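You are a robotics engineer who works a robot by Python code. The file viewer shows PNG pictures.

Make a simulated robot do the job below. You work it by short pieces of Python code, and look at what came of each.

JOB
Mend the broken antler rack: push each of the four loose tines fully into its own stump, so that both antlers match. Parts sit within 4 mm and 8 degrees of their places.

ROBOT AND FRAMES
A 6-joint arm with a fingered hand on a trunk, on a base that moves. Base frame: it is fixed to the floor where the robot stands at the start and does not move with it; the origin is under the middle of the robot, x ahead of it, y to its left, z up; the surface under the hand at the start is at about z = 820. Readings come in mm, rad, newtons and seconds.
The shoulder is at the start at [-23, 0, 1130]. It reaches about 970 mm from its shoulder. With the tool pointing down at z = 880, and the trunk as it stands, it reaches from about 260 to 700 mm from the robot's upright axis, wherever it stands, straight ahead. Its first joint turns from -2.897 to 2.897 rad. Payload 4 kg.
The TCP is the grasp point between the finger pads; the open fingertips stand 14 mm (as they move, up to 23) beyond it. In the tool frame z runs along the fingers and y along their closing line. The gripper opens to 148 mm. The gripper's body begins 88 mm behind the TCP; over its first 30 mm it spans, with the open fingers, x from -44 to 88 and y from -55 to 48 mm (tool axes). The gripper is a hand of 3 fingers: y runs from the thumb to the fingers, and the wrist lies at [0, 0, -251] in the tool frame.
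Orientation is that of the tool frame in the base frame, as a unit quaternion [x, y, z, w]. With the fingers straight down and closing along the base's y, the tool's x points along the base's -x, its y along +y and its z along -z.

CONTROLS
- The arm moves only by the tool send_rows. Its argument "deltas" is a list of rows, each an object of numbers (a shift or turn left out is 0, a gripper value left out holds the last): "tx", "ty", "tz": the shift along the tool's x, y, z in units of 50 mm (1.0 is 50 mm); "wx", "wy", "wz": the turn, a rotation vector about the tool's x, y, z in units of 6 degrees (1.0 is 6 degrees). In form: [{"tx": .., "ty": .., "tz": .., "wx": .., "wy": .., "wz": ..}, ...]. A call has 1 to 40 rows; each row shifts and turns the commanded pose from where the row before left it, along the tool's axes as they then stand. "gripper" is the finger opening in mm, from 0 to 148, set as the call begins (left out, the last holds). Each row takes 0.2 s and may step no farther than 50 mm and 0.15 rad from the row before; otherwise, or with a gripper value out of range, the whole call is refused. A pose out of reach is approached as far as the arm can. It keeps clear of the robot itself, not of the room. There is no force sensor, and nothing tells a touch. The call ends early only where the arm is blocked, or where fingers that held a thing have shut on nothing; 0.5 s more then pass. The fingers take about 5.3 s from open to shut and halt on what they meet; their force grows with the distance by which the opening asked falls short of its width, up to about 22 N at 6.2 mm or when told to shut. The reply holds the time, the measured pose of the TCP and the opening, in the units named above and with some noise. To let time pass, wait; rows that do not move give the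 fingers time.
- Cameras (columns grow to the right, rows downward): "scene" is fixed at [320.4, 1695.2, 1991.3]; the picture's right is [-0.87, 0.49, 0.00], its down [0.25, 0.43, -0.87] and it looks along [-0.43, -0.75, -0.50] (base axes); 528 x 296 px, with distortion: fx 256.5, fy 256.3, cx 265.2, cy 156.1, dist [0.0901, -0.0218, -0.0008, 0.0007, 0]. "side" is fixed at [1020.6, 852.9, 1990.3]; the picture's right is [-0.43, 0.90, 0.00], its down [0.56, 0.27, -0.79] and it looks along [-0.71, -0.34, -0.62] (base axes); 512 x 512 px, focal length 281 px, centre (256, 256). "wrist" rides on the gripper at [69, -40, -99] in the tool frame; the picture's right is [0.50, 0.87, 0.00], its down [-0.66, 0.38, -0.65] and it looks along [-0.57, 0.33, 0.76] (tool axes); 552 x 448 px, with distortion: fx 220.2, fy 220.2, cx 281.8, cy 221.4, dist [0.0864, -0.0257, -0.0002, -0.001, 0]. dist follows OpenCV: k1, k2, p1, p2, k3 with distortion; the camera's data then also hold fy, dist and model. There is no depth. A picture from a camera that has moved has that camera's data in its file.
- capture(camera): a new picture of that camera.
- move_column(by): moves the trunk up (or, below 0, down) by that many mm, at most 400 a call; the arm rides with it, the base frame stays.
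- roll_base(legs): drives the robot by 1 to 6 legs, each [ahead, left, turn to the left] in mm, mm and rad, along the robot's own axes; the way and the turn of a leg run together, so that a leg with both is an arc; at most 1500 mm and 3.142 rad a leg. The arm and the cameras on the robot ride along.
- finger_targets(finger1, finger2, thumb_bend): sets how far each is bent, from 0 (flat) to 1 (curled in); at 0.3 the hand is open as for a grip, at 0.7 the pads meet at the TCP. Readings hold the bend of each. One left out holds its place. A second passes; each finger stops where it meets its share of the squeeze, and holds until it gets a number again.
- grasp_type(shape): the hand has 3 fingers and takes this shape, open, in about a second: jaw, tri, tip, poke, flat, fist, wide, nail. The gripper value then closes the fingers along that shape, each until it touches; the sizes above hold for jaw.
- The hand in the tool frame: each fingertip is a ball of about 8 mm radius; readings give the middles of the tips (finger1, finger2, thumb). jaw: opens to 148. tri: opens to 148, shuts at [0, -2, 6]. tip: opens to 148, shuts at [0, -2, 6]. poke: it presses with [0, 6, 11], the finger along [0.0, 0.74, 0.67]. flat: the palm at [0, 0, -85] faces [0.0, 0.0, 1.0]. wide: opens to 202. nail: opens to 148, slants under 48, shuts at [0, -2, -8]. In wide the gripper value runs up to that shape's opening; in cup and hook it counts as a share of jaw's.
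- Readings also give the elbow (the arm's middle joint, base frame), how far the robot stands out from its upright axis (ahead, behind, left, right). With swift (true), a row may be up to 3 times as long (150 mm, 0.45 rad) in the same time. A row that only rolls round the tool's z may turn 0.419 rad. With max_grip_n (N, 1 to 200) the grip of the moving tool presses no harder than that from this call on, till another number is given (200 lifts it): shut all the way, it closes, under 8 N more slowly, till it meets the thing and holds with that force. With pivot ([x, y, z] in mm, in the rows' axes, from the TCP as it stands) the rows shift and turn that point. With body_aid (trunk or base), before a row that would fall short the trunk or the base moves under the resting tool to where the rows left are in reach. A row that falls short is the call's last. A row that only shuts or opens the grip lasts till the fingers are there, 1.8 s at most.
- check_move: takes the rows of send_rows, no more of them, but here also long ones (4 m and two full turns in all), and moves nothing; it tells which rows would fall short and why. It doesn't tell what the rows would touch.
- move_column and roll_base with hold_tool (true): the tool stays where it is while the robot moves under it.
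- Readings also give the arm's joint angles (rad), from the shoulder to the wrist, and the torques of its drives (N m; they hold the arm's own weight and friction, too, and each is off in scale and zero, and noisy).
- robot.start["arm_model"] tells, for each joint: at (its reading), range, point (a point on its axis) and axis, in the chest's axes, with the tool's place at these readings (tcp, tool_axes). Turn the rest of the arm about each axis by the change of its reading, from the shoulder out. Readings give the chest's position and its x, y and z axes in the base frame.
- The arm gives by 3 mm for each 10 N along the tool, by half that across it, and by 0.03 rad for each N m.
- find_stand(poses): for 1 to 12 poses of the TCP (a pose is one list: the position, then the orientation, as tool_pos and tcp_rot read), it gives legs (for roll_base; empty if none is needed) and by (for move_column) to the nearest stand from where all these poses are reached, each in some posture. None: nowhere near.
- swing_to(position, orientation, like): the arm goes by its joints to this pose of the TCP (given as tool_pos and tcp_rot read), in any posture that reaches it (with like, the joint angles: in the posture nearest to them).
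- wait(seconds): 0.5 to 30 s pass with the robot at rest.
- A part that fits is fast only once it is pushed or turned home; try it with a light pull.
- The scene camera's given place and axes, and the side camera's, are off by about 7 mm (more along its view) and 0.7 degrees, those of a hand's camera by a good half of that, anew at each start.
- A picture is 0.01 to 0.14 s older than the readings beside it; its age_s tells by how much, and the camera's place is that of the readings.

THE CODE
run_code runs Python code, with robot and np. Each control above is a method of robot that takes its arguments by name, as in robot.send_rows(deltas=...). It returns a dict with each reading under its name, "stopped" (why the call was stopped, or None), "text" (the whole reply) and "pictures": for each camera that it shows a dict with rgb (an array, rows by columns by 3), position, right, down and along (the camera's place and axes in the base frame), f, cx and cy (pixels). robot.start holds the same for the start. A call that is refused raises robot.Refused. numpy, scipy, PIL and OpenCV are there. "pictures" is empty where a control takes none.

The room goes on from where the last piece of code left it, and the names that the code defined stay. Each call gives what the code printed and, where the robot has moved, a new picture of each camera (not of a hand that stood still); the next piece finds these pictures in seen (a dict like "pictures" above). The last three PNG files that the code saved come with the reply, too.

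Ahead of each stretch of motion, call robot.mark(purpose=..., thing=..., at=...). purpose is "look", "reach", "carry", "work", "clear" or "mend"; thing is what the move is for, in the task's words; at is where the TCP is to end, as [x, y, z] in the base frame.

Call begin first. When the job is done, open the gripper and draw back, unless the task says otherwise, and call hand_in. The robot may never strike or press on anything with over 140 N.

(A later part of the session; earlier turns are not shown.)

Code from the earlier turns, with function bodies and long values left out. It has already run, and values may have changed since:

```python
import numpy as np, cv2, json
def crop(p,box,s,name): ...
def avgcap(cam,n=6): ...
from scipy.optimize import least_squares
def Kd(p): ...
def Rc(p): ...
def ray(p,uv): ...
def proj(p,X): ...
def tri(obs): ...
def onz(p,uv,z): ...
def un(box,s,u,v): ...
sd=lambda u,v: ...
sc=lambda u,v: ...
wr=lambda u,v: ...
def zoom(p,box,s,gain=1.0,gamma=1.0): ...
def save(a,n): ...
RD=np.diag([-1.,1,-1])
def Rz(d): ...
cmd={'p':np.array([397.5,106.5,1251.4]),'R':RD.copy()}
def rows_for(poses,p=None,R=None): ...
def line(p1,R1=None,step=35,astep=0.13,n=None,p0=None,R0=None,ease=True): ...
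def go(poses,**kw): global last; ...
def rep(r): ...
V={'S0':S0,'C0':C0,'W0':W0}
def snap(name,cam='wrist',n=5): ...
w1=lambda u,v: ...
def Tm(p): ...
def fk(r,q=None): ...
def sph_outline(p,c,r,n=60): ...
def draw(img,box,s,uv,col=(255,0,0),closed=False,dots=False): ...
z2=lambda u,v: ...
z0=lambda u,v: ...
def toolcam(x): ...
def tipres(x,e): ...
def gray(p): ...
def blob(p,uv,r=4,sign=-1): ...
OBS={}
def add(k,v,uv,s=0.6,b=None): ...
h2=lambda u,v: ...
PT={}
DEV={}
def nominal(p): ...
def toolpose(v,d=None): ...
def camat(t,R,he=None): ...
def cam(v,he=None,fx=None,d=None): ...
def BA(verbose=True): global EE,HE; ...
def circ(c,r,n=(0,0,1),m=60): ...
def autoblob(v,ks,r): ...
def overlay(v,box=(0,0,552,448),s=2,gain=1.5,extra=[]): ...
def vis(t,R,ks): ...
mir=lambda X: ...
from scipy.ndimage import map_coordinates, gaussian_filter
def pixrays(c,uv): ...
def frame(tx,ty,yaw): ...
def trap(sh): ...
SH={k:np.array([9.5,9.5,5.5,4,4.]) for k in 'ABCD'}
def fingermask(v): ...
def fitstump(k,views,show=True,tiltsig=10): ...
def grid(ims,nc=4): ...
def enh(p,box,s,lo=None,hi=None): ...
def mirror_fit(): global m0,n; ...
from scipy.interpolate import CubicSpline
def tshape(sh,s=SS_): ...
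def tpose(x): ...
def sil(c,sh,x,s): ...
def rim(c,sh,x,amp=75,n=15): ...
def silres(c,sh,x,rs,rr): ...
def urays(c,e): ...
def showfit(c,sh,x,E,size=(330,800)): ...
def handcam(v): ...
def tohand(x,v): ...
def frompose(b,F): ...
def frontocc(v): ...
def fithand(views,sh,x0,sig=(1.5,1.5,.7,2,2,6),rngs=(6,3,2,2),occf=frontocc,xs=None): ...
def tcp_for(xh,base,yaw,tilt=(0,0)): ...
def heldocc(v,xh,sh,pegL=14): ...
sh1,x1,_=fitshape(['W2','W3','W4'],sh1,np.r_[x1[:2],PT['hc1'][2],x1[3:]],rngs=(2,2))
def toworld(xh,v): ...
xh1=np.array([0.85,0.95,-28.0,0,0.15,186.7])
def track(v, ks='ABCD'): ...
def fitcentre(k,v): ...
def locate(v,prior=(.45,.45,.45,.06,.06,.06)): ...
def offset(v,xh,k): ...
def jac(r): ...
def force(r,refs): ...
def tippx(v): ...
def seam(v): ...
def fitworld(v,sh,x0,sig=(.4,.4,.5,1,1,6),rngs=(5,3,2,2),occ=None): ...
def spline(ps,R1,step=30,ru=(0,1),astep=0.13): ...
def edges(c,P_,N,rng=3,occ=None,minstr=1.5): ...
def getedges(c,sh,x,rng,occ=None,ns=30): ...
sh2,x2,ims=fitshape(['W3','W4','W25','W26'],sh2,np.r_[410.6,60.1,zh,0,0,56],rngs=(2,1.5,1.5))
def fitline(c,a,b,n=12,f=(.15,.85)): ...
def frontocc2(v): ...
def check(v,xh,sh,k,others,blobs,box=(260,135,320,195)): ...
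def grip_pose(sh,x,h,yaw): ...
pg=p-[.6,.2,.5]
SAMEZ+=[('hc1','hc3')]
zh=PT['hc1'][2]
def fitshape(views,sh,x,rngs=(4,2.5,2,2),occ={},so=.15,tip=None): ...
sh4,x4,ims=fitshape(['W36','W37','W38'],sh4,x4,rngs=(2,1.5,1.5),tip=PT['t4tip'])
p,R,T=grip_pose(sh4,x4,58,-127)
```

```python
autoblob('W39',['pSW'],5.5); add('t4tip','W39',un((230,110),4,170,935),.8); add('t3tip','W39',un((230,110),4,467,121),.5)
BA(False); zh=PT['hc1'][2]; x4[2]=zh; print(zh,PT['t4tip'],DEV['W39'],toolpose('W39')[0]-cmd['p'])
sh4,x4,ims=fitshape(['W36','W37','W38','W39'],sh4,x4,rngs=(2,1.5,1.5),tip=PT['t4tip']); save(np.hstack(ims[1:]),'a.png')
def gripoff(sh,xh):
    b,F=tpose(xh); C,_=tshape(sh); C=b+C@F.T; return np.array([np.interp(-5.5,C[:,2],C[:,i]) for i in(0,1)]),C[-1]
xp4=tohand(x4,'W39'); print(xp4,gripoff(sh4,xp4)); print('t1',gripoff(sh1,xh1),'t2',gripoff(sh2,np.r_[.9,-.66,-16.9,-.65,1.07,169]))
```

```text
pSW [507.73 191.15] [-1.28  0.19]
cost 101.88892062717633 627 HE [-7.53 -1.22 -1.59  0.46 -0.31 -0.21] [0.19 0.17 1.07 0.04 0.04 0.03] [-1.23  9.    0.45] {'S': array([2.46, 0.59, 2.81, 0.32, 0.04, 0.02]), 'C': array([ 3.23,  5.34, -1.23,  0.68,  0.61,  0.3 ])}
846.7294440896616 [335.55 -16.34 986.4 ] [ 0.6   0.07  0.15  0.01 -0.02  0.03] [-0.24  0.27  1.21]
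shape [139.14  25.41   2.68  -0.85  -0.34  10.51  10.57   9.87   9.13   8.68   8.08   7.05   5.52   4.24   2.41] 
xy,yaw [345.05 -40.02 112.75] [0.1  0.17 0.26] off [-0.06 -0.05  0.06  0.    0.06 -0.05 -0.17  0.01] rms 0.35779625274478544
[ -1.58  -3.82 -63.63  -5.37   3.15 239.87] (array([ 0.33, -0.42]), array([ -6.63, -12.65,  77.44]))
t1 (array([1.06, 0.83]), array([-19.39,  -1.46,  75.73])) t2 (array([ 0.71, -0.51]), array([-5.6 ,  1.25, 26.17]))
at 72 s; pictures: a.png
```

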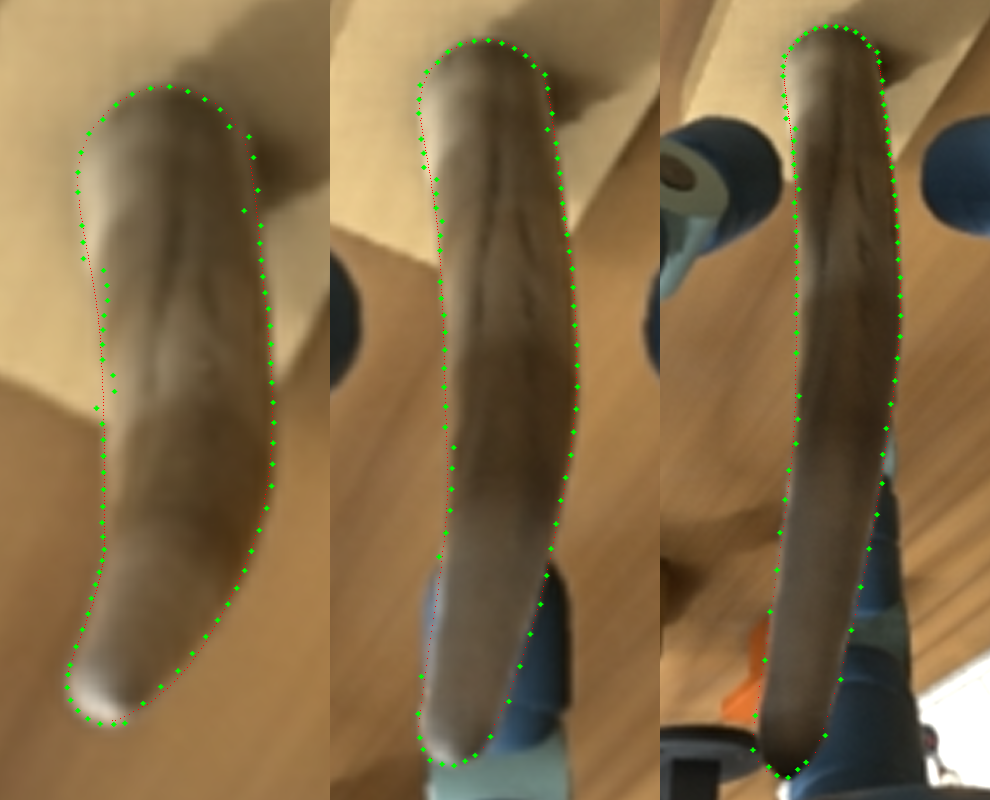

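```python
e=cmd['p']+cmd['R']@RD.T@np.array([0,-.6,0])
go(line(e,n=1)*3,gripper=0); snap('W40'); autoblob('W40',['pSW'],5.5)
robot.mark(purpose='carry',thing='longest tine to its stump, the second on the beam',at=[595.3,-222.5,1080])
go(line(cmd['p']+[0,0,42],step=7)); snap('W41',n=12)
save(np.hstack([enh(V[v],(255,115,315,215),8,10,130) for v in('W39','W40','W41')]),'a.png')
def frontocc4(v):
    m=fingermask(v).copy(); m[205:362,255:330]=0; return m
_=fithand(['W39'],sh4,xp4,rngs=(2,1.5),occf=lambda v:None)
xa,ia=fithand(['W40'],sh4,xp4,rngs=(7,4,2,1.5),occf=frontocc4)
xh4,ib=fithand(['W41'],sh4,xp4,rngs=(7,4,2,1.5),occf=frontocc4,xs=xa); save(np.hstack(ia+ib),'b.png')
```

```text
t 73.9 stop None cmd [344.25 -37.09 909.16] meas-cmd [-0.15  0.39  0.44] rot [ 0.35  0.09 -0.07] open 14.1
   tips [[11.1, 6.5, 5.2], [-13.0, 6.9, 4.6], [0.1, -12.9, 4.2]] q [0.033, 0.278, 0.0, 2.321, -0.26, 0.382, 0.855] tau [0.95, -14.08, 0.07, -4.3, -0.22, 0.06, -0.03] base [-0.5, -0.1, 0.002]
pSW [507.51 191.53] [-1.09  0.22]
t 75.6 stop None cmd [344.25 -37.09 951.16] meas-cmd [-0.45  0.79  0.84] rot [ 0.39 -0.01  0.09] open 14.0
   tips [[11.1, 6.5, 5.2], [-13.0, 6.9, 4.6], [-0.2, -14.3, 5.4]] q [0.033, 0.168, 0.0, 2.302, -0.199, 0.506, 0.787] tau [1.33, -12.19, -0.06, -5.45, -0.17, 0.07, -0.04] base [-0.5, -0.1, 0.002]
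['W39'] prior [ -1.58  -3.82 -63.63  -5.37   3.15 239.87] 
   fit [ -1.36  -4.01 -63.61  -5.32   2.81 240.28] [0.16 0.14 0.33 0.21 0.27 0.97] rms 0.43949216270900326
['W40'] prior [ -1.58  -3.82 -63.63  -5.37   3.15 239.87] 
   fit [ -1.62  -3.75 -61.97  -4.64   3.22 232.01] [0.17 0.15 0.39 0.24 0.31 0.88] rms 0.5554174828907981
['W41'] prior [ -1.58  -3.82 -63.63  -5.37   3.15 239.87] 
   fit [ -1.54  -3.9  -61.76  -4.64   2.83 232.58] [0.16 0.14 0.37 0.22 0.29 0.79] rms 0.45372314915606465
at 76 s; pictures: scene, wrist, side, a.png, b.png
```

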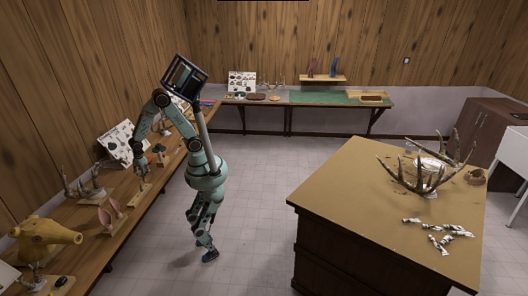

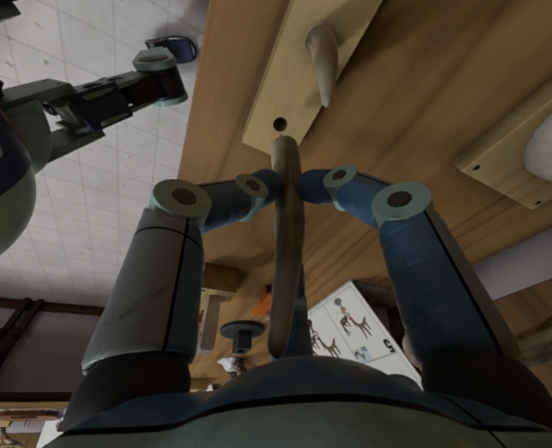

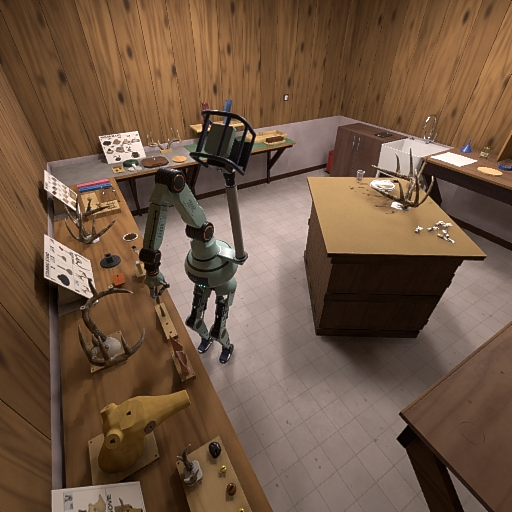

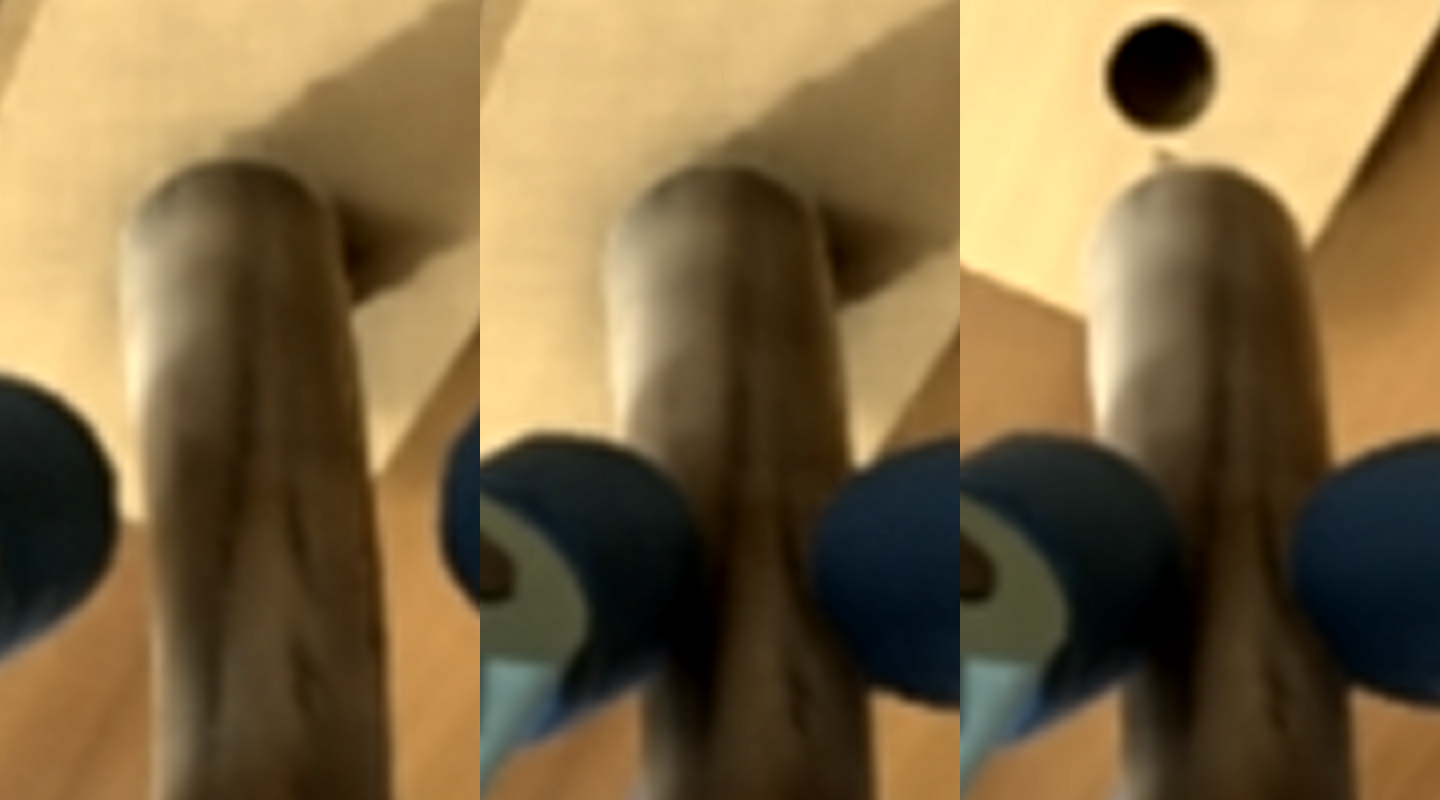

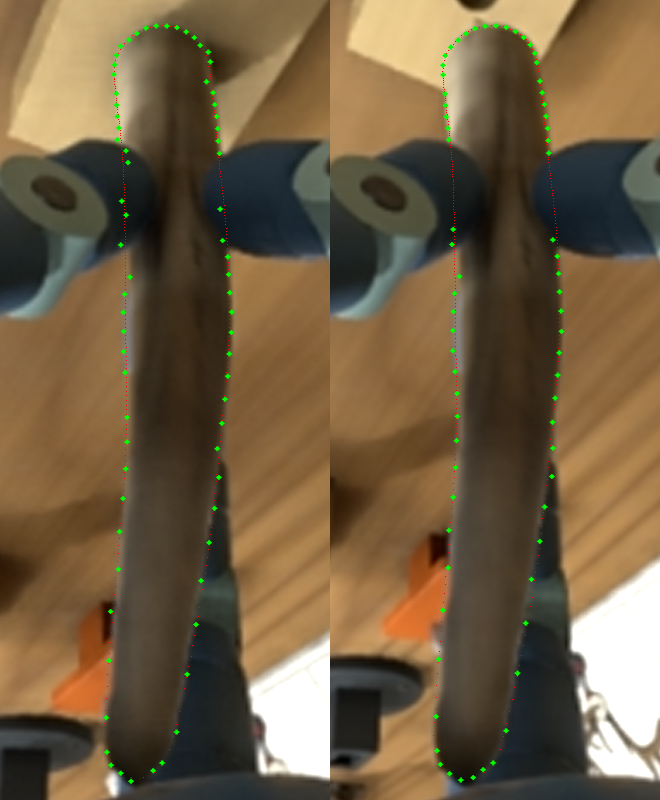

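```python
locate('W40'); print(tohand(x4,'W40'))
xq=xp4.copy(); xq[2]=-62.8; xq[5]=235.7
xh4,ib=fithand(['W41'],sh4,xq,sig=(1,1,.3,1.5,1.5,.6),rngs=(2,1.5,1.5),occf=frontocc4,xs=xh4)
def peg_outline(xh,rel,L=14,a=3.6,w=8.7,nw=4.2,bb=4.1):
    b,F=tpose(xh); G=F@Rz(rel); T=trap([0,w,nw,a,bb]); return b-L*F[:,2]+T@G[:,:2].T
c=handcam('W41'); b,F=tpose(xh4)
for L in(13,14,15):
    p0,w=ray(c,un((255,115),8,199,147)); s=((b-L*F[:,2]-p0)@F[:,2])/(w@F[:,2]); q=(p0+w*s-b)@F; print(L,q,np.hypot(*q[:2]),np.degrees(np.arctan2(q[1],q[0])))
mirror_fit()
box=np.array((265,122,305,152)); im=enh(V['W41'],box,18,60,150); im2=im.copy(); draw(im2,box,18,proj(c,peg_outline(xh4,52.5)),closed=True); draw(im2,box,18,proj(c,circ(b,10.9,F[:,2])),(0,0,255)); save(np.hstack([im,im2]),'a.png')
```

```text
W40 ['pSW'] dev [ 0.41  0.29  0.2   0.   -0.02  0.03] res [ 0.32 -0.08] tool-cmd [-0.04  0.25  0.92] fk-cmd [ 0.19  0.1  -0.42]
[ -1.46  -3.42 -63.33  -5.43   3.15 239.83]
['W41'] prior [ -1.58  -3.82 -62.8   -5.37   3.15 235.7 ] 
   fit [ -1.4   -3.9  -62.19  -4.95   3.03 233.65] [0.16 0.14 0.35 0.21 0.28 0.81] rms 0.5084822305333497
13 [  6.72  -0.3  -13.  ] 6.725264285165321 -2.5466214806399115
14 [  6.28  -0.16 -14.  ] 6.279346865529139 -1.4160807760721827
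15 [  5.84  -0.01 -15.  ] 5.836247232191491 -0.11330066588440746
mirror yaw [np.float64(56.27868217187006), np.float64(55.80762382303823), np.float64(56.1068075079803)] [np.float64(280.41335823225285), np.float64(281.0945083720058), np.float64(280.52735369109973)]
g1tip [ 621.24 -141.31 1021.85] [-3.7   8.63 42.28] 9.3893995391875 113.23119396031699
g2tip [ 593.52 -200.31 1156.04] [ -1.9   25.56 139.32] 25.627064556916196 94.25065627324541
g3tip [ 515.6  -222.54 1133.51] [  3.2   21.14 103.82] 21.381308311048354 81.39182996888805
g4tip [ 456.74 -191.23 1098.79] [ 4.52 13.52 70.32] 14.250432955806767 71.52640544908425
at 76 s; pictures: a.png
```

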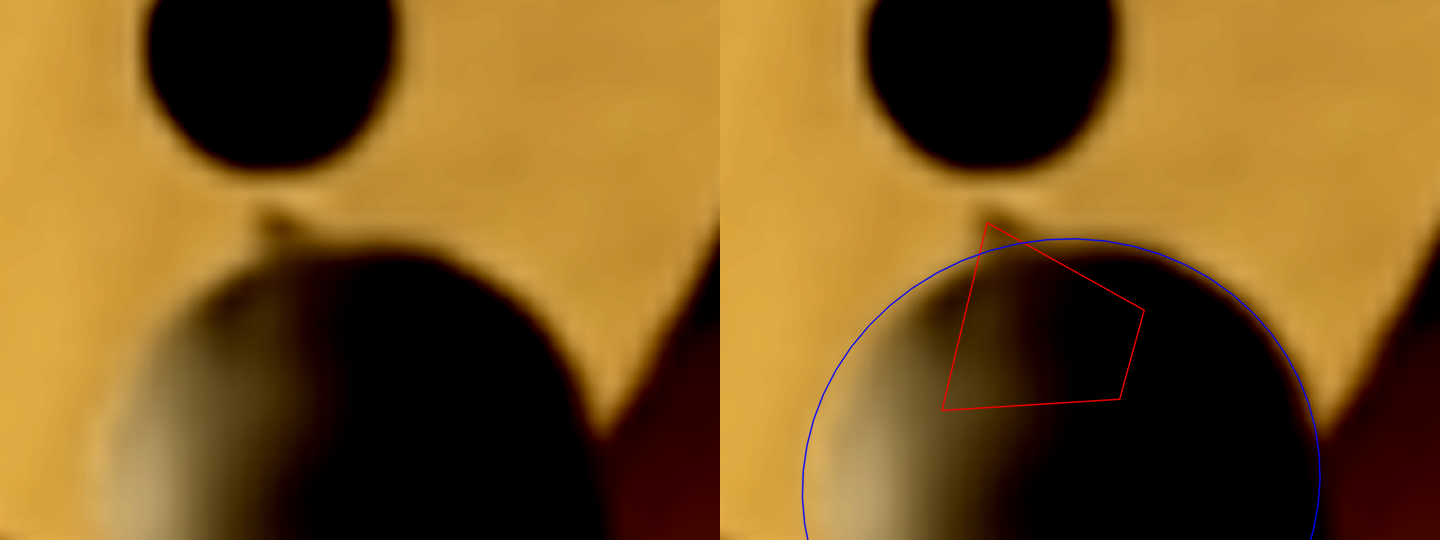

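```python
xh4=np.array([-1.8,-4.15,-62.6,-5.0,3.1,234.0]); YB=95.0
def tine_sph(sh,x):
    b,F=tpose(x); C,r=tshape(sh,np.linspace(0,1,25)); return np.c_[b+C@F.T,r]
def hand_sph(p,R,op,held=None):
    S=[]; r0=op/2+8
    for a in np.radians([30,150,270]):
        d=np.array([np.cos(a),np.sin(a),0]); K=[(r0,6),(r0+14,-14),(42+.42*r0,-36),(36,-88)]
        for (r1,z1),(r2,z2) in zip(K,K[1:]):
            for u in np.linspace(0,1,6): S.append(np.r_[p+R@(d*(r1+(r2-r1)*u)+[0,0,z1+(z2-z1)*u]),11])
    for z in(-95,-115,-140,-170):
        for a in np.linspace(0,6.28,14): S.append(np.r_[p+R@[40*np.cos(a),40*np.sin(a),z],10])
    S.append(np.r_[p+R@[68,-42,-110],24])
    S=np.array(S)
    if held:
        sh,xh=held; H=tine_sph(sh,xh); b,F=tpose(xh); H=np.vstack([H,np.r_[b-9*F[:,2],6]]); H[:,:3]=p+H[:,:3]@(R@RD.T).T; S=np.vstack([S,H])
    return S
bp=np.array([[633,-121,900],PT['stA']-[0,0,32],PT['stB']-[0,0,30],PT['stC']-[0,0,28],PT['stD']-[0,0,26],[422,-140,1005],PT['beamtip']])
beam=CubicSpline(np.arange(7),np.c_[bp,[18,17,16,15,13,10,4]])(np.linspace(0,6,70)); gb=beam.copy(); gb[:,:3]=[mir(x) for x in beam[:,:3]]
sh3=np.r_[70.8,14.3,2.5,0,0,9.8,9.6,9.2,8.7,8.1,7.3,6.4,5.3,4,2.4]
xA=np.r_[PT['stA'],0,0,122]; xB=np.r_[PT['stB'],0,0,94]; xC=np.r_[PT['stC'],0,0,81]; xD=np.r_[PT['stD'],0,0,71]; x3=np.r_[378.7,10.3,zh,0,0,237]
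gt=np.vstack([tine_sph(s,x) for s,x in((sh2,xA),(sh4,xB),(sh1,xC),(sh3,xD))]); gt[:,:3]=[mir(x) for x in gt[:,:3]]
OBST={'beam':beam,'good':np.vstack([gb,gt]),'A':tine_sph(sh2,xA),'C':tine_sph(sh1,xC),'t3':tine_sph(sh3,x3)}
def clear(path,op,held=None):
    out={}
    for k,O in OBST.items():
        ds=[]
        for p,R in path:
            S=hand_sph(p,R,op,held); ds.append((np.linalg.norm(S[:,None,:3]-O[None,:,:3],axis=-1)-S[:,None,3]-O[None,:,3]).min())
        out[k]=(round(float(min(ds))),int(np.argmin(ds)))
    print(len(path),out)
p,R=tcp_for(xh4,PT['stB']+[0,0,42],YB)
path=spline([[340,-34,1140],[420,-10,1180],[640,-90,1160],[600,-205,1160],p],R,step=30)
clear(path,15,(sh4,xh4)); clear([(p-[0,0,42],R)],56); print([q.round() for q,_ in path]); print(robot.check_move(deltas=rows_for(path+[(p-[0,0,50],R),(p+[0,0,65],R)]))['text'])
```

```text
19 {'beam': (39, 18), 'good': (137, 15), 'A': (60, 15), 'C': (50, 18), 't3': (33, 1)}
1 {'beam': (59, 0), 'good': (141, 0), 'A': (73, 0), 'C': (44, 0), 't3': (302, 0)}
[array([344., -37., 961.]), array([344., -36., 980.]), array([ 347.,  -35., 1009.]), array([ 353.,  -34., 1038.]), array([ 362.,  -34., 1066.]), array([ 377.,  -34., 1091.]), array([ 397.,  -37., 1112.]), array([ 421.,  -42., 1128.]), array([ 446.,  -49., 1140.]), array([ 472.,  -59., 1149.]), array([ 498.,  -71., 1154.]), array([ 523.,  -86., 1157.]), array([ 546., -104., 1158.]), array([ 567., -125., 1157.]), array([ 584., -148., 1154.]), array([ 595., -174., 1149.]), array([ 599., -202., 1139.]), array([ 597., -218., 1129.]), array([ 596., -224., 1121.])]
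every row is in reach
fingertips at the last pose, as now bent (base frame): [[609.0, -221.0, 1183.0], [590.0, -237.0, 1184.0], [586.0, -213.0, 1182.0]]
at 76 s; pictures: scene, wrist, side
```

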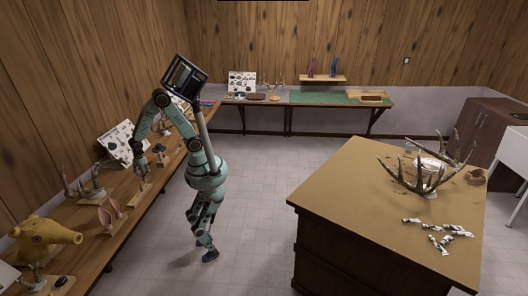

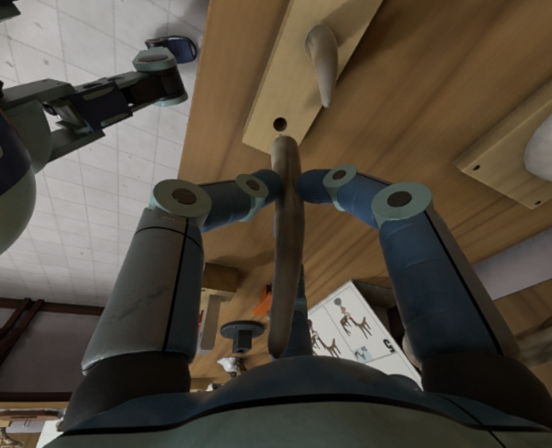

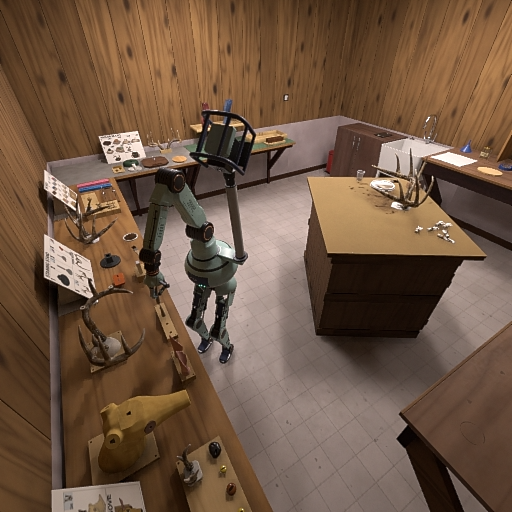

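```python
go(path)
snap('W42',n=8); heldocc('W42',xh4,sh4)
save(overlay('W42'),'a.png'); save(zoom(V['W42'],(250,100,320,170),13,1.4),'b.png')
```

```text
t 79.8 stop None cmd [ 595.75 -223.83 1121.45] meas-cmd [ 0.35  2.13 -0.85] rot [-0.05  0.25  0.5 ] open 14.1
   tips [[11.1, 6.5, 5.2], [-12.1, 6.6, 4.6], [-0.2, -14.3, 5.4]] q [0.328, 0.696, 0.0, 0.829, -0.051, 1.45, 0.527] tau [1.76, -24.18, 0.0, -7.77, -0.34, -0.05, -0.02] base [-0.5, -0.1, 0.002]
at 80 s; pictures: scene, wrist, side, a.png, b.png
```

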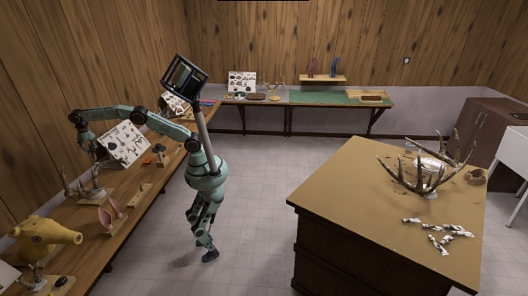

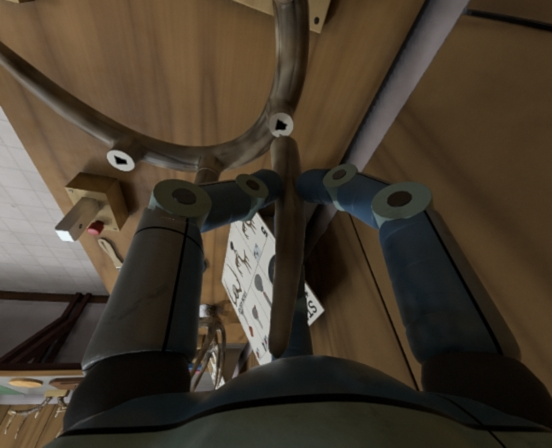

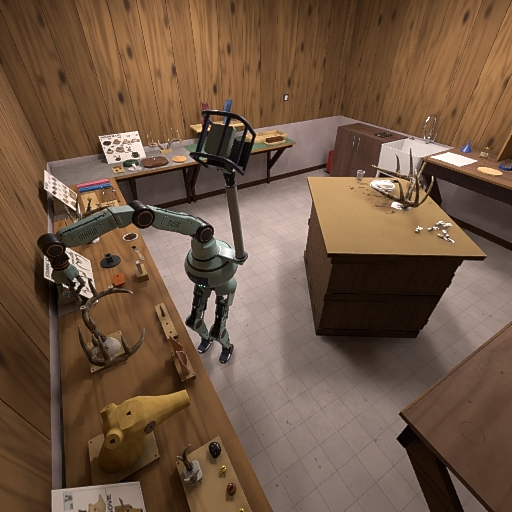

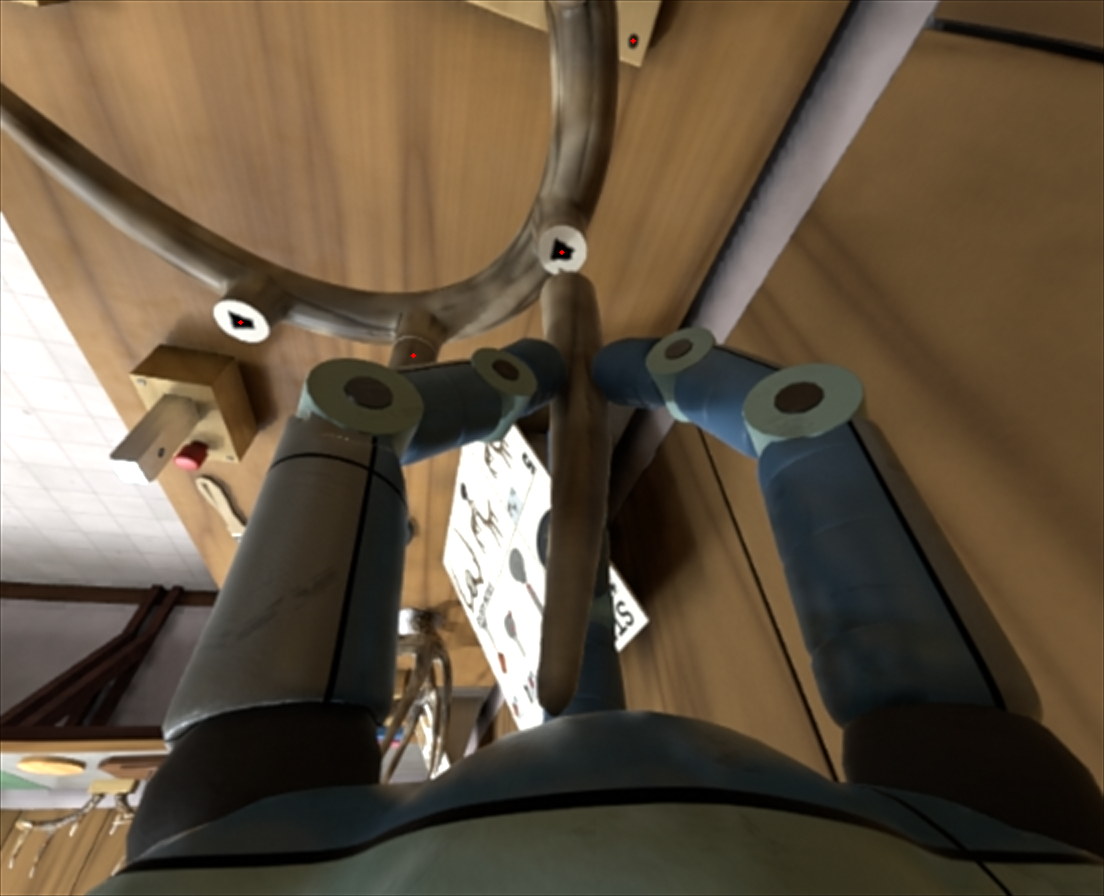

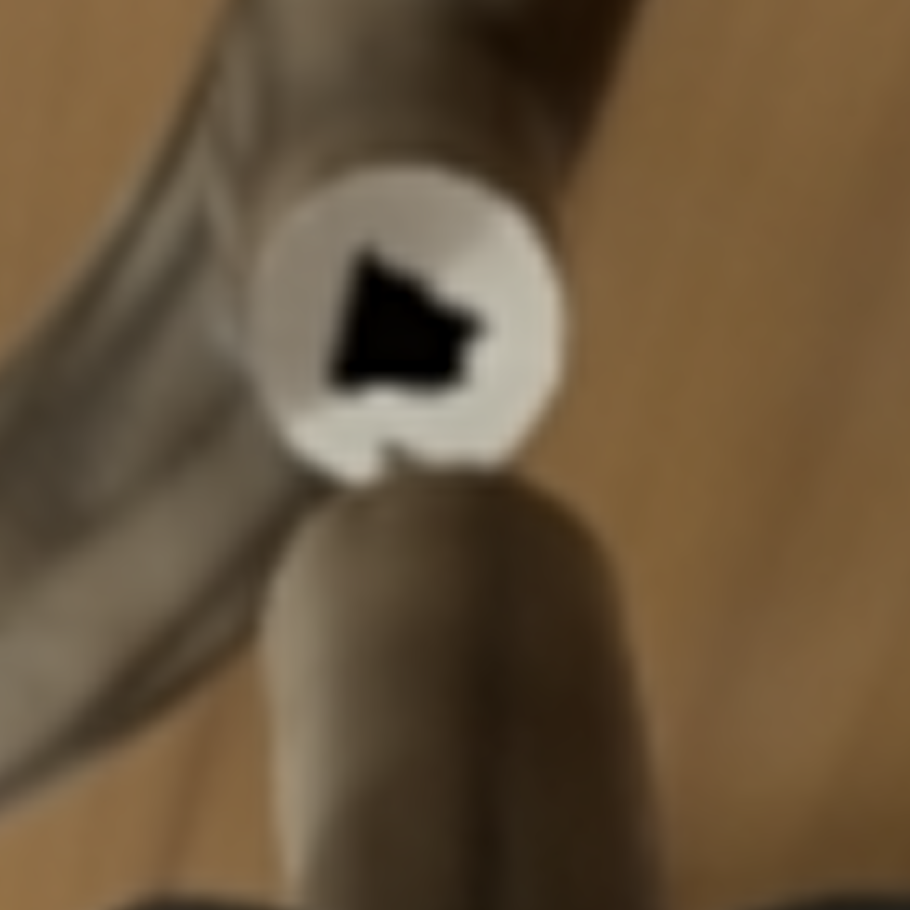

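```python
def fitcentre(k,v):
    c=cam(v); X=PT['st'+k]; sh=SH[k]; F=frame(0,0,146.3); SS=3
    o=proj(c,circ(X,13)); x0,y0=np.maximum(np.floor(o.min(0)-3),0).astype(int); x1,y1=np.minimum(np.ceil(o.max(0)+4),[552,448]).astype(int)
    ys,xs=np.mgrid[0:(y1-y0)*SS,0:(x1-x0)*SS]; rays=pixrays(c,np.stack([x0+(xs+.5)/SS-.5,y0+(ys+.5)/SS-.5],-1))
    L0=((c['position']+rays*((X[2]-c['position'][2])/rays[:,2])[:,None]-X)@F[:,:2]).reshape(*xs.shape,2)
    g=V[v]['rgbf']@np.array([.1,.4,.5]); im=g[y0:y1,x0:x1]; ok=1-fingermask(v)[y0:y1,x0:x1]; T=trap(sh); x=np.zeros(2)
    ds=lambda a:a.reshape(a.shape[0]//SS,SS,a.shape[1]//SS,SS).mean((1,3)); sg=lambda z:np.clip(0.5-z/0.4,0,1)
    sdf=lambda L:np.max([((L-T[i])@np.array([(T[(i+1)%4]-T[i])[1],-(T[(i+1)%4]-T[i])[0]]))/np.linalg.norm(T[(i+1)%4]-T[i]) for i in range(4)],0)
    for it in range(5):
        L=L0[1::SS,1::SS]-x; r=np.hypot(L[...,0],L[...,1]); C=X+F[:,:2]@x; dirs=(L/r[...,None]).reshape(-1,2)@F[:,:2].T
        e=proj(c,C+dirs*sh[0]); e2=proj(c,C+dirs*(sh[0]+1)); pm=np.linalg.norm(e2-e,axis=1); q=e+(e2-e)/pm[:,None]*(4 if it==0 else 2.2); pm=pm.reshape(r.shape)
        bg=map_coordinates(g,[q[:,1],q[:,0]],order=1,mode='nearest').reshape(r.shape); w=(((r-sh[0])*pm<(3 if it==0 else 1.5))*ok)>0
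        m=((sdf(L)*pm>1.3)&((sh[0]-r)*pm>1.3)&(ok>0)).astype(float); sgm=8 if it==0 else 2.5
        white=(gaussian_filter(im*m,sgm)+1e-4*np.median(im[m>0]))/(gaussian_filter(m,sgm)+1e-4)
        def res(x):
            L=L0-x; hole=ds(gaussian_filter(sg(sdf(L)),.6*SS)); face=ds(gaussian_filter(sg(np.hypot(L[...,0],L[...,1])-sh[0]),.6*SS))
            return (bg*(1-face)+white*(face-hole)+5*hole-im)[w]/8
        x=least_squares(res,x,loss='soft_l1').x
    C=X+F[:,:2]@x; add('st'+k,v,proj(c,C),0.15); u=proj(c,C); h=max(x1-x0,y1-y0)/2; box=np.array([u[0]-h,u[1]-h,u[0]+h,u[1]+h]); s_=300.01/(2*h)
    print(k,v,'off',C-X)
    im=zoom(V[v],box,s_,1.3); draw(im,box,s_,proj(c,circ(C,sh[0]))); draw(im,box,s_,proj(c,C+T@F[:,:2].T),closed=True); return [im[:300,:300]]
autoblob('W42',['pSE'],5.5); ims=track('W42','BD')+track('W29','B')+track('W30','B')+track('W9','B')+track('W10','B')+track('W7','B')
for v in('W31','W32','W33','W34'):
    for k in OBS: OBS[k].pop(v,None)
BA(False); save(grid(ims),'c.png')
print(PT['stB'],toolpose('W42')[0]-cmd['p'],onz(cam('W42'),OBS['stB']['W42'][0],PT['stB'][2])-PT['stB'])
o=offset('W42',xh4,'B')
go(line(cmd['p']-o+[0,0,17.5],step=7))
o=check('W43',xh4,sh4,'B','BD',{'pSE':6},box=(258,108,308,158))
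```

```text
pSE [316.15  19.96] [0.08 0.12]
B W42 off [0.16 0.25 0.  ]
D W42 off [ 0.58 -0.03  0.  ]
B W29 off [-0.18  0.32  0.  ]
B W30 off [-0.01  0.03  0.  ]
B W9 off [-0.25  0.24  0.  ]
B W10 off [-0.03  0.18  0.  ]
B W7 off [-0.16  0.02  0.  ]
cost 94.10302242047274 599 HE [-7.5  -1.19 -1.66  0.46 -0.31 -0.21] [0.18 0.17 1.05 0.04 0.04 0.03] [-1.3   9.    0.43] {'S': array([2.44, 0.64, 2.89, 0.32, 0.04, 0.02]), 'C': array([ 3.21,  5.35, -1.21,  0.68,  0.61,  0.3 ])}
[ 595.33 -225.77 1016.86] [ 0.63  1.15 -0.26] [0.03 0.05 0.  ]
tine foot - stump [ 0.55  1.   41.61] tilt,yaw [-0.04  0.17 95.42]
t 81.1 stop None cmd [ 595.21 -224.83 1097.35] meas-cmd [-0.71  0.73  1.35] rot [-0.05  0.25  0.5 ] open 14.3
   tips [[11.3, 7.0, 4.4], [-12.1, 6.6, 4.6], [-0.2, -14.3, 5.4]] q [0.328, 0.695, 0.0, 0.899, -0.052, 1.382, 0.532] tau [1.74, -23.88, 0.16, -7.73, -0.26, -0.09, -0.01] base [-0.5, -0.1, 0.002]
B W43 off [-0.41  0.42  0.  ]
D W43 off [-0.65 -0.15  0.  ]
pSE [319.94  21.28] [-0.37 -0.4 ]
W43 ['pSE', 'stB', 'stD'] dev [ 0.33 -0.26 -0.08 -0.03 -0.02 -0.1 ] res [-0.47  0.17  0.75  1.09 -0.21 -1.24] tool-cmd [0.69 1.05 1.36] fk-cmd [ 0.78  1.11 -0.25]
tine foot - stump [ 0.05 -0.14 19.11] tilt,yaw [-0.07  0.18 95.36]
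at 81 s; pictures: scene, wrist, side, c.png, a.png
```

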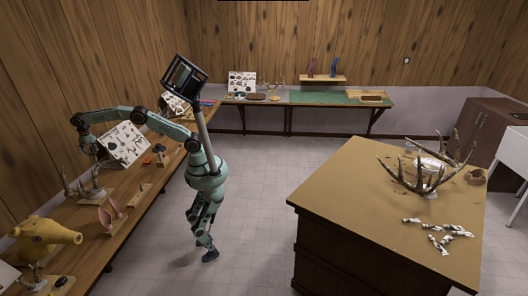

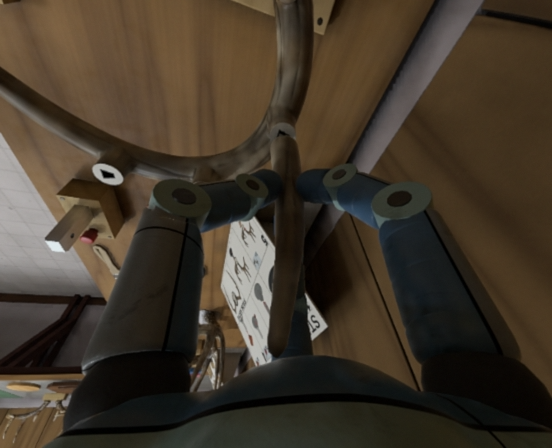

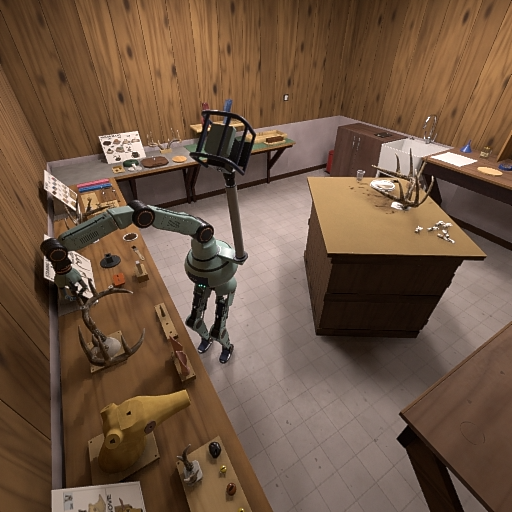

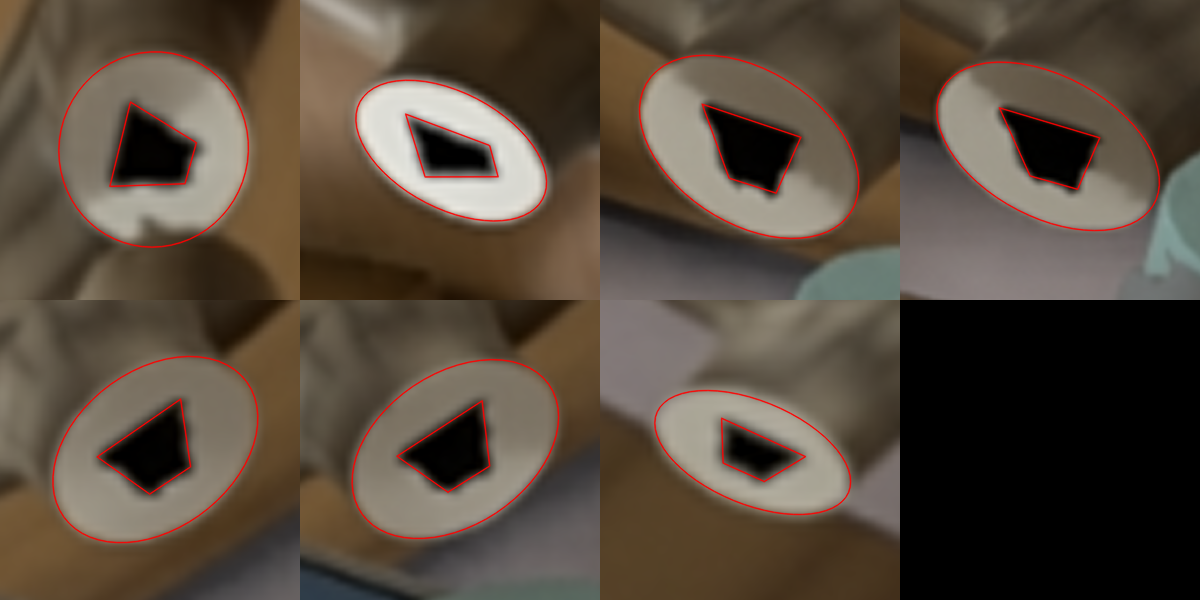

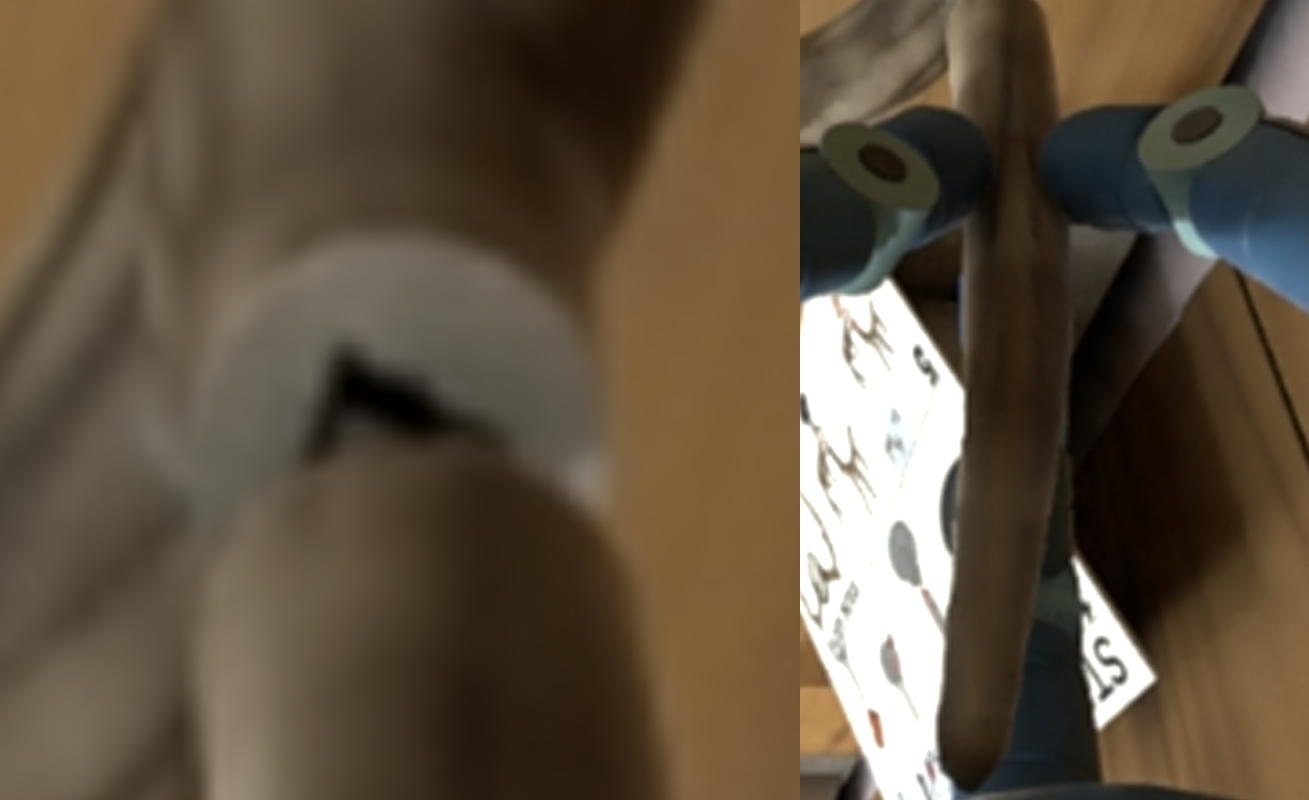

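```python
robot.mark(purpose='work',thing='push the longest tine into its stump',at=[595.8,-223.7,1079])
refs=[V['W42']['rd'],V['W43']['rd']]
a=cmd['p']+[0,.3,-2.5]
r=go(line(a,n=1)+line(a-[0,0,8],p0=a,step=2,ease=False)); F=force(r,refs); print('F',F)
o=check('W44',xh4,sh4,'B','D',{'pSE':6},box=(258,108,308,158))
if F[2]>-2.2:
    refs.append(r); e=cmd['p']-[0,0,o[2]+9.5]
    r=go(line(e,step=2.7,ease=False)+line(e,p0=e,n=1)); print('F',force(r,refs))
    o=check('W45',xh4,sh4,'B','D',{'pSE':6},box=(258,108,308,158))
```

```text
t 82.6 stop None cmd [ 595.21 -224.53 1086.85] meas-cmd [-1.21  1.83  1.15] rot [-0.12  0.09  0.4 ] open 14.3
   tips [[11.3, 7.0, 4.4], [-12.1, 6.6, 4.6], [-0.2, -14.3, 5.4]] q [0.326, 0.689, 0.0, 0.935, -0.054, 1.347, 0.538] tau [1.49, -23.64, 0.04, -7.59, -0.2, 0.18, 0.03] base [-0.5, -0.1, 0.002]
F [-0.77  0.66 -0.31]
D W44 off [0.08 0.16 0.  ]
pSE [321.6   23.29] [-0.03 -0.03]
W44 ['pSE', 'stD'] dev [ 0.03 -0.08  0.08  0.01  0.    0.01] res [-0.01 -0.11  0.03  0.12] tool-cmd [-0.06  2.02  1.2 ] fk-cmd [0.39 1.55 1.67]
tine foot - stump [-0.63  1.06  8.46] tilt,yaw [-0.14  0.11 95.37]
t 84.3 stop None cmd [ 595.21 -224.53 1068.89] meas-cmd [0.29 0.53 9.21] rot [-0.36 -0.25  0.31] open 15.3
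   tips [[10.8, 7.0, 5.2], [-12.1, 6.6, 4.6], [-0.4, -13.2, 4.2]] q [0.326, 0.693, 0.0, 0.962, -0.054, 1.314, 0.539] tau [2.26, -12.3, 0.09, -1.4, -0.1, 0.7, -0.08] base [-0.5, -0.1, 0.002]
F [ -1.99  -0.42 -17.08]
D W45 off [-0.01 -1.02  0.  ]
pSE [321.09  23.3 ] [-0.89  1.11]
W45 ['pSE', 'stD'] dev [ 0.37  0.95  0.55 -0.02 -0.07 -0.08] res [ 1.56  0.24 -0.53 -0.21] tool-cmd [0.83 1.8  9.76] fk-cmd [-1.73  1.42  8.55]
tine foot - stump [ 0.7   0.69 -0.93] tilt,yaw [-0.28 -0.29 95.31]
at 84 s; pictures: scene, wrist, side, a.png
```

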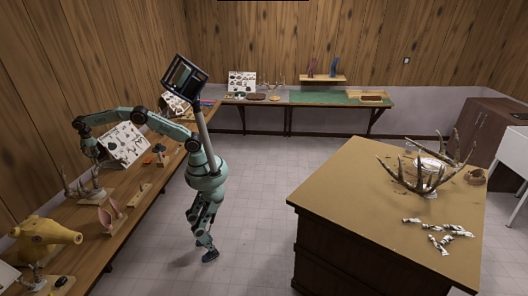

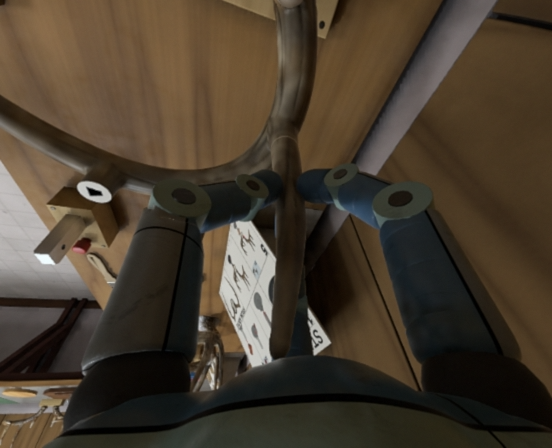

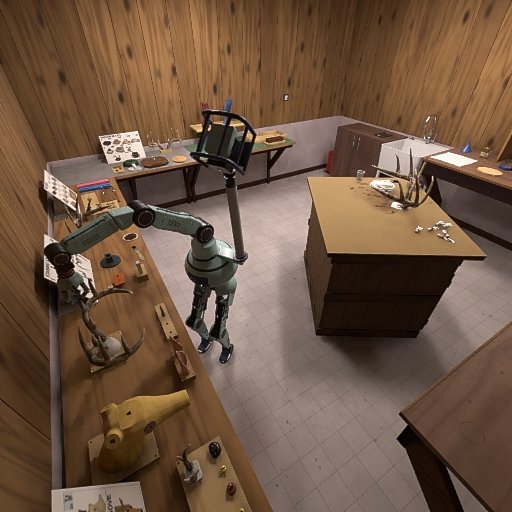

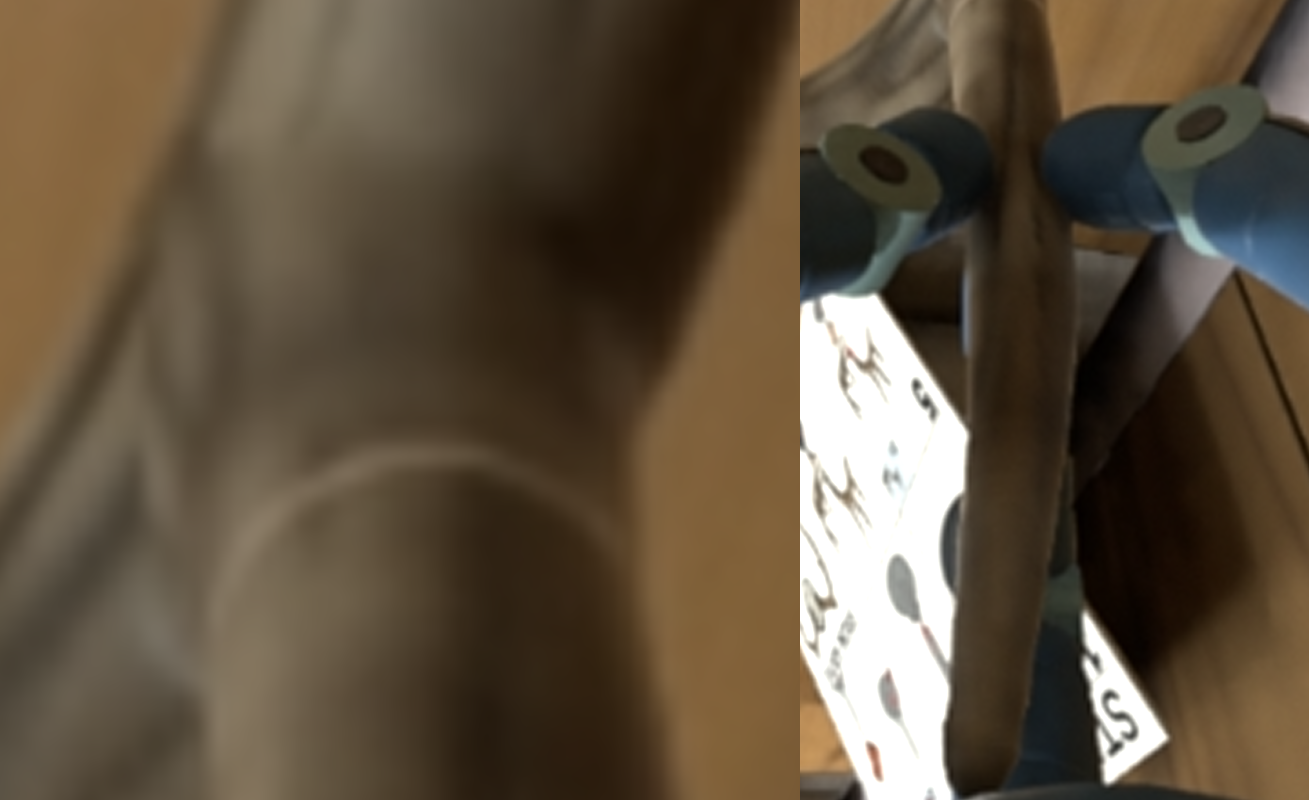

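```python
r=go(line([595.5,-224.9,1076.5],n=3,ease=False)); print('F',force(r,refs))
OBST['B']=tine_sph(sh4,np.r_[PT['stB'],0,0,94])
T=-cmd['R'][:,2]; e=cmd['p']+80*T+[0,5,0]
robot.mark(purpose='clear',thing='longest tine in its stump',at=e.tolist())
path=line(cmd['p'],n=2)+line(e,step=14); clear(path,56)
go(path,gripper=56)
snap('W46'); track('W46','D'); autoblob('W46',['pSE'],5); locate('W46')
x,ims=fitworld('W46',sh4,np.r_[PT['stB'],0,0,94],rngs=(3,2,1.5)); save(np.hstack(ims),'b.png')
```

```text
t 85.1 stop None cmd [ 595.5 -224.9 1076.5] meas-cmd [-0.3  1.4  1.6] rot [-0.12  0.09  0.29] open 15.3
   tips [[10.9, 6.6, 4.8], [-12.1, 6.6, 4.6], [-0.1, -13.7, 5.0]] q [0.326, 0.7, 0.0, 0.944, -0.052, 1.33, 0.538] tau [1.88, -22.24, -0.06, -7.47, -0.34, -0.13, 0.0] base [-0.5, -0.1, 0.002]
F [ 0.57 -0.7  -2.17]
9 {'beam': (56, 0), 'good': (142, 0), 'A': (72, 0), 'C': (41, 0), 't3': (301, 0), 'B': (13, 0)}
t 88.1 stop None cmd [ 594.19 -211.81 1156.08] meas-cmd [-0.29  1.01  1.12] rot [-0.16  0.2   0.4 ] open 56.7
   tips [[30.8, 18.9, 5.9], [-31.6, 17.9, 5.7], [0.1, -36.2, 5.7]] q [0.312, 0.681, 0.0, 0.754, -0.054, 1.541, 0.539] tau [1.56, -22.96, 0.15, -8.25, -0.26, 0.07, 0.0] base [-0.5, -0.1, 0.002]
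D W46 off [0.48 0.79 0.  ]
pSE [315.34  27.1 ] [-0.07 -0.26]
W46 ['pSE', 'stD'] dev [-0.01 -0.42  0.48  0.01  0.01  0.05] res [ 0.11 -0.5   0.02  0.76] tool-cmd [-0.26  0.88  0.88] fk-cmd [-1.01  1.97  0.69]
W46 fit-prior [-0.19  0.02  0.31 -0.    0.25  3.89] [0.22 0.39 0.58 0.22 0.3  1.38] rms 0.46927115166800487
at 88 s; pictures: scene, wrist, side, b.png
```

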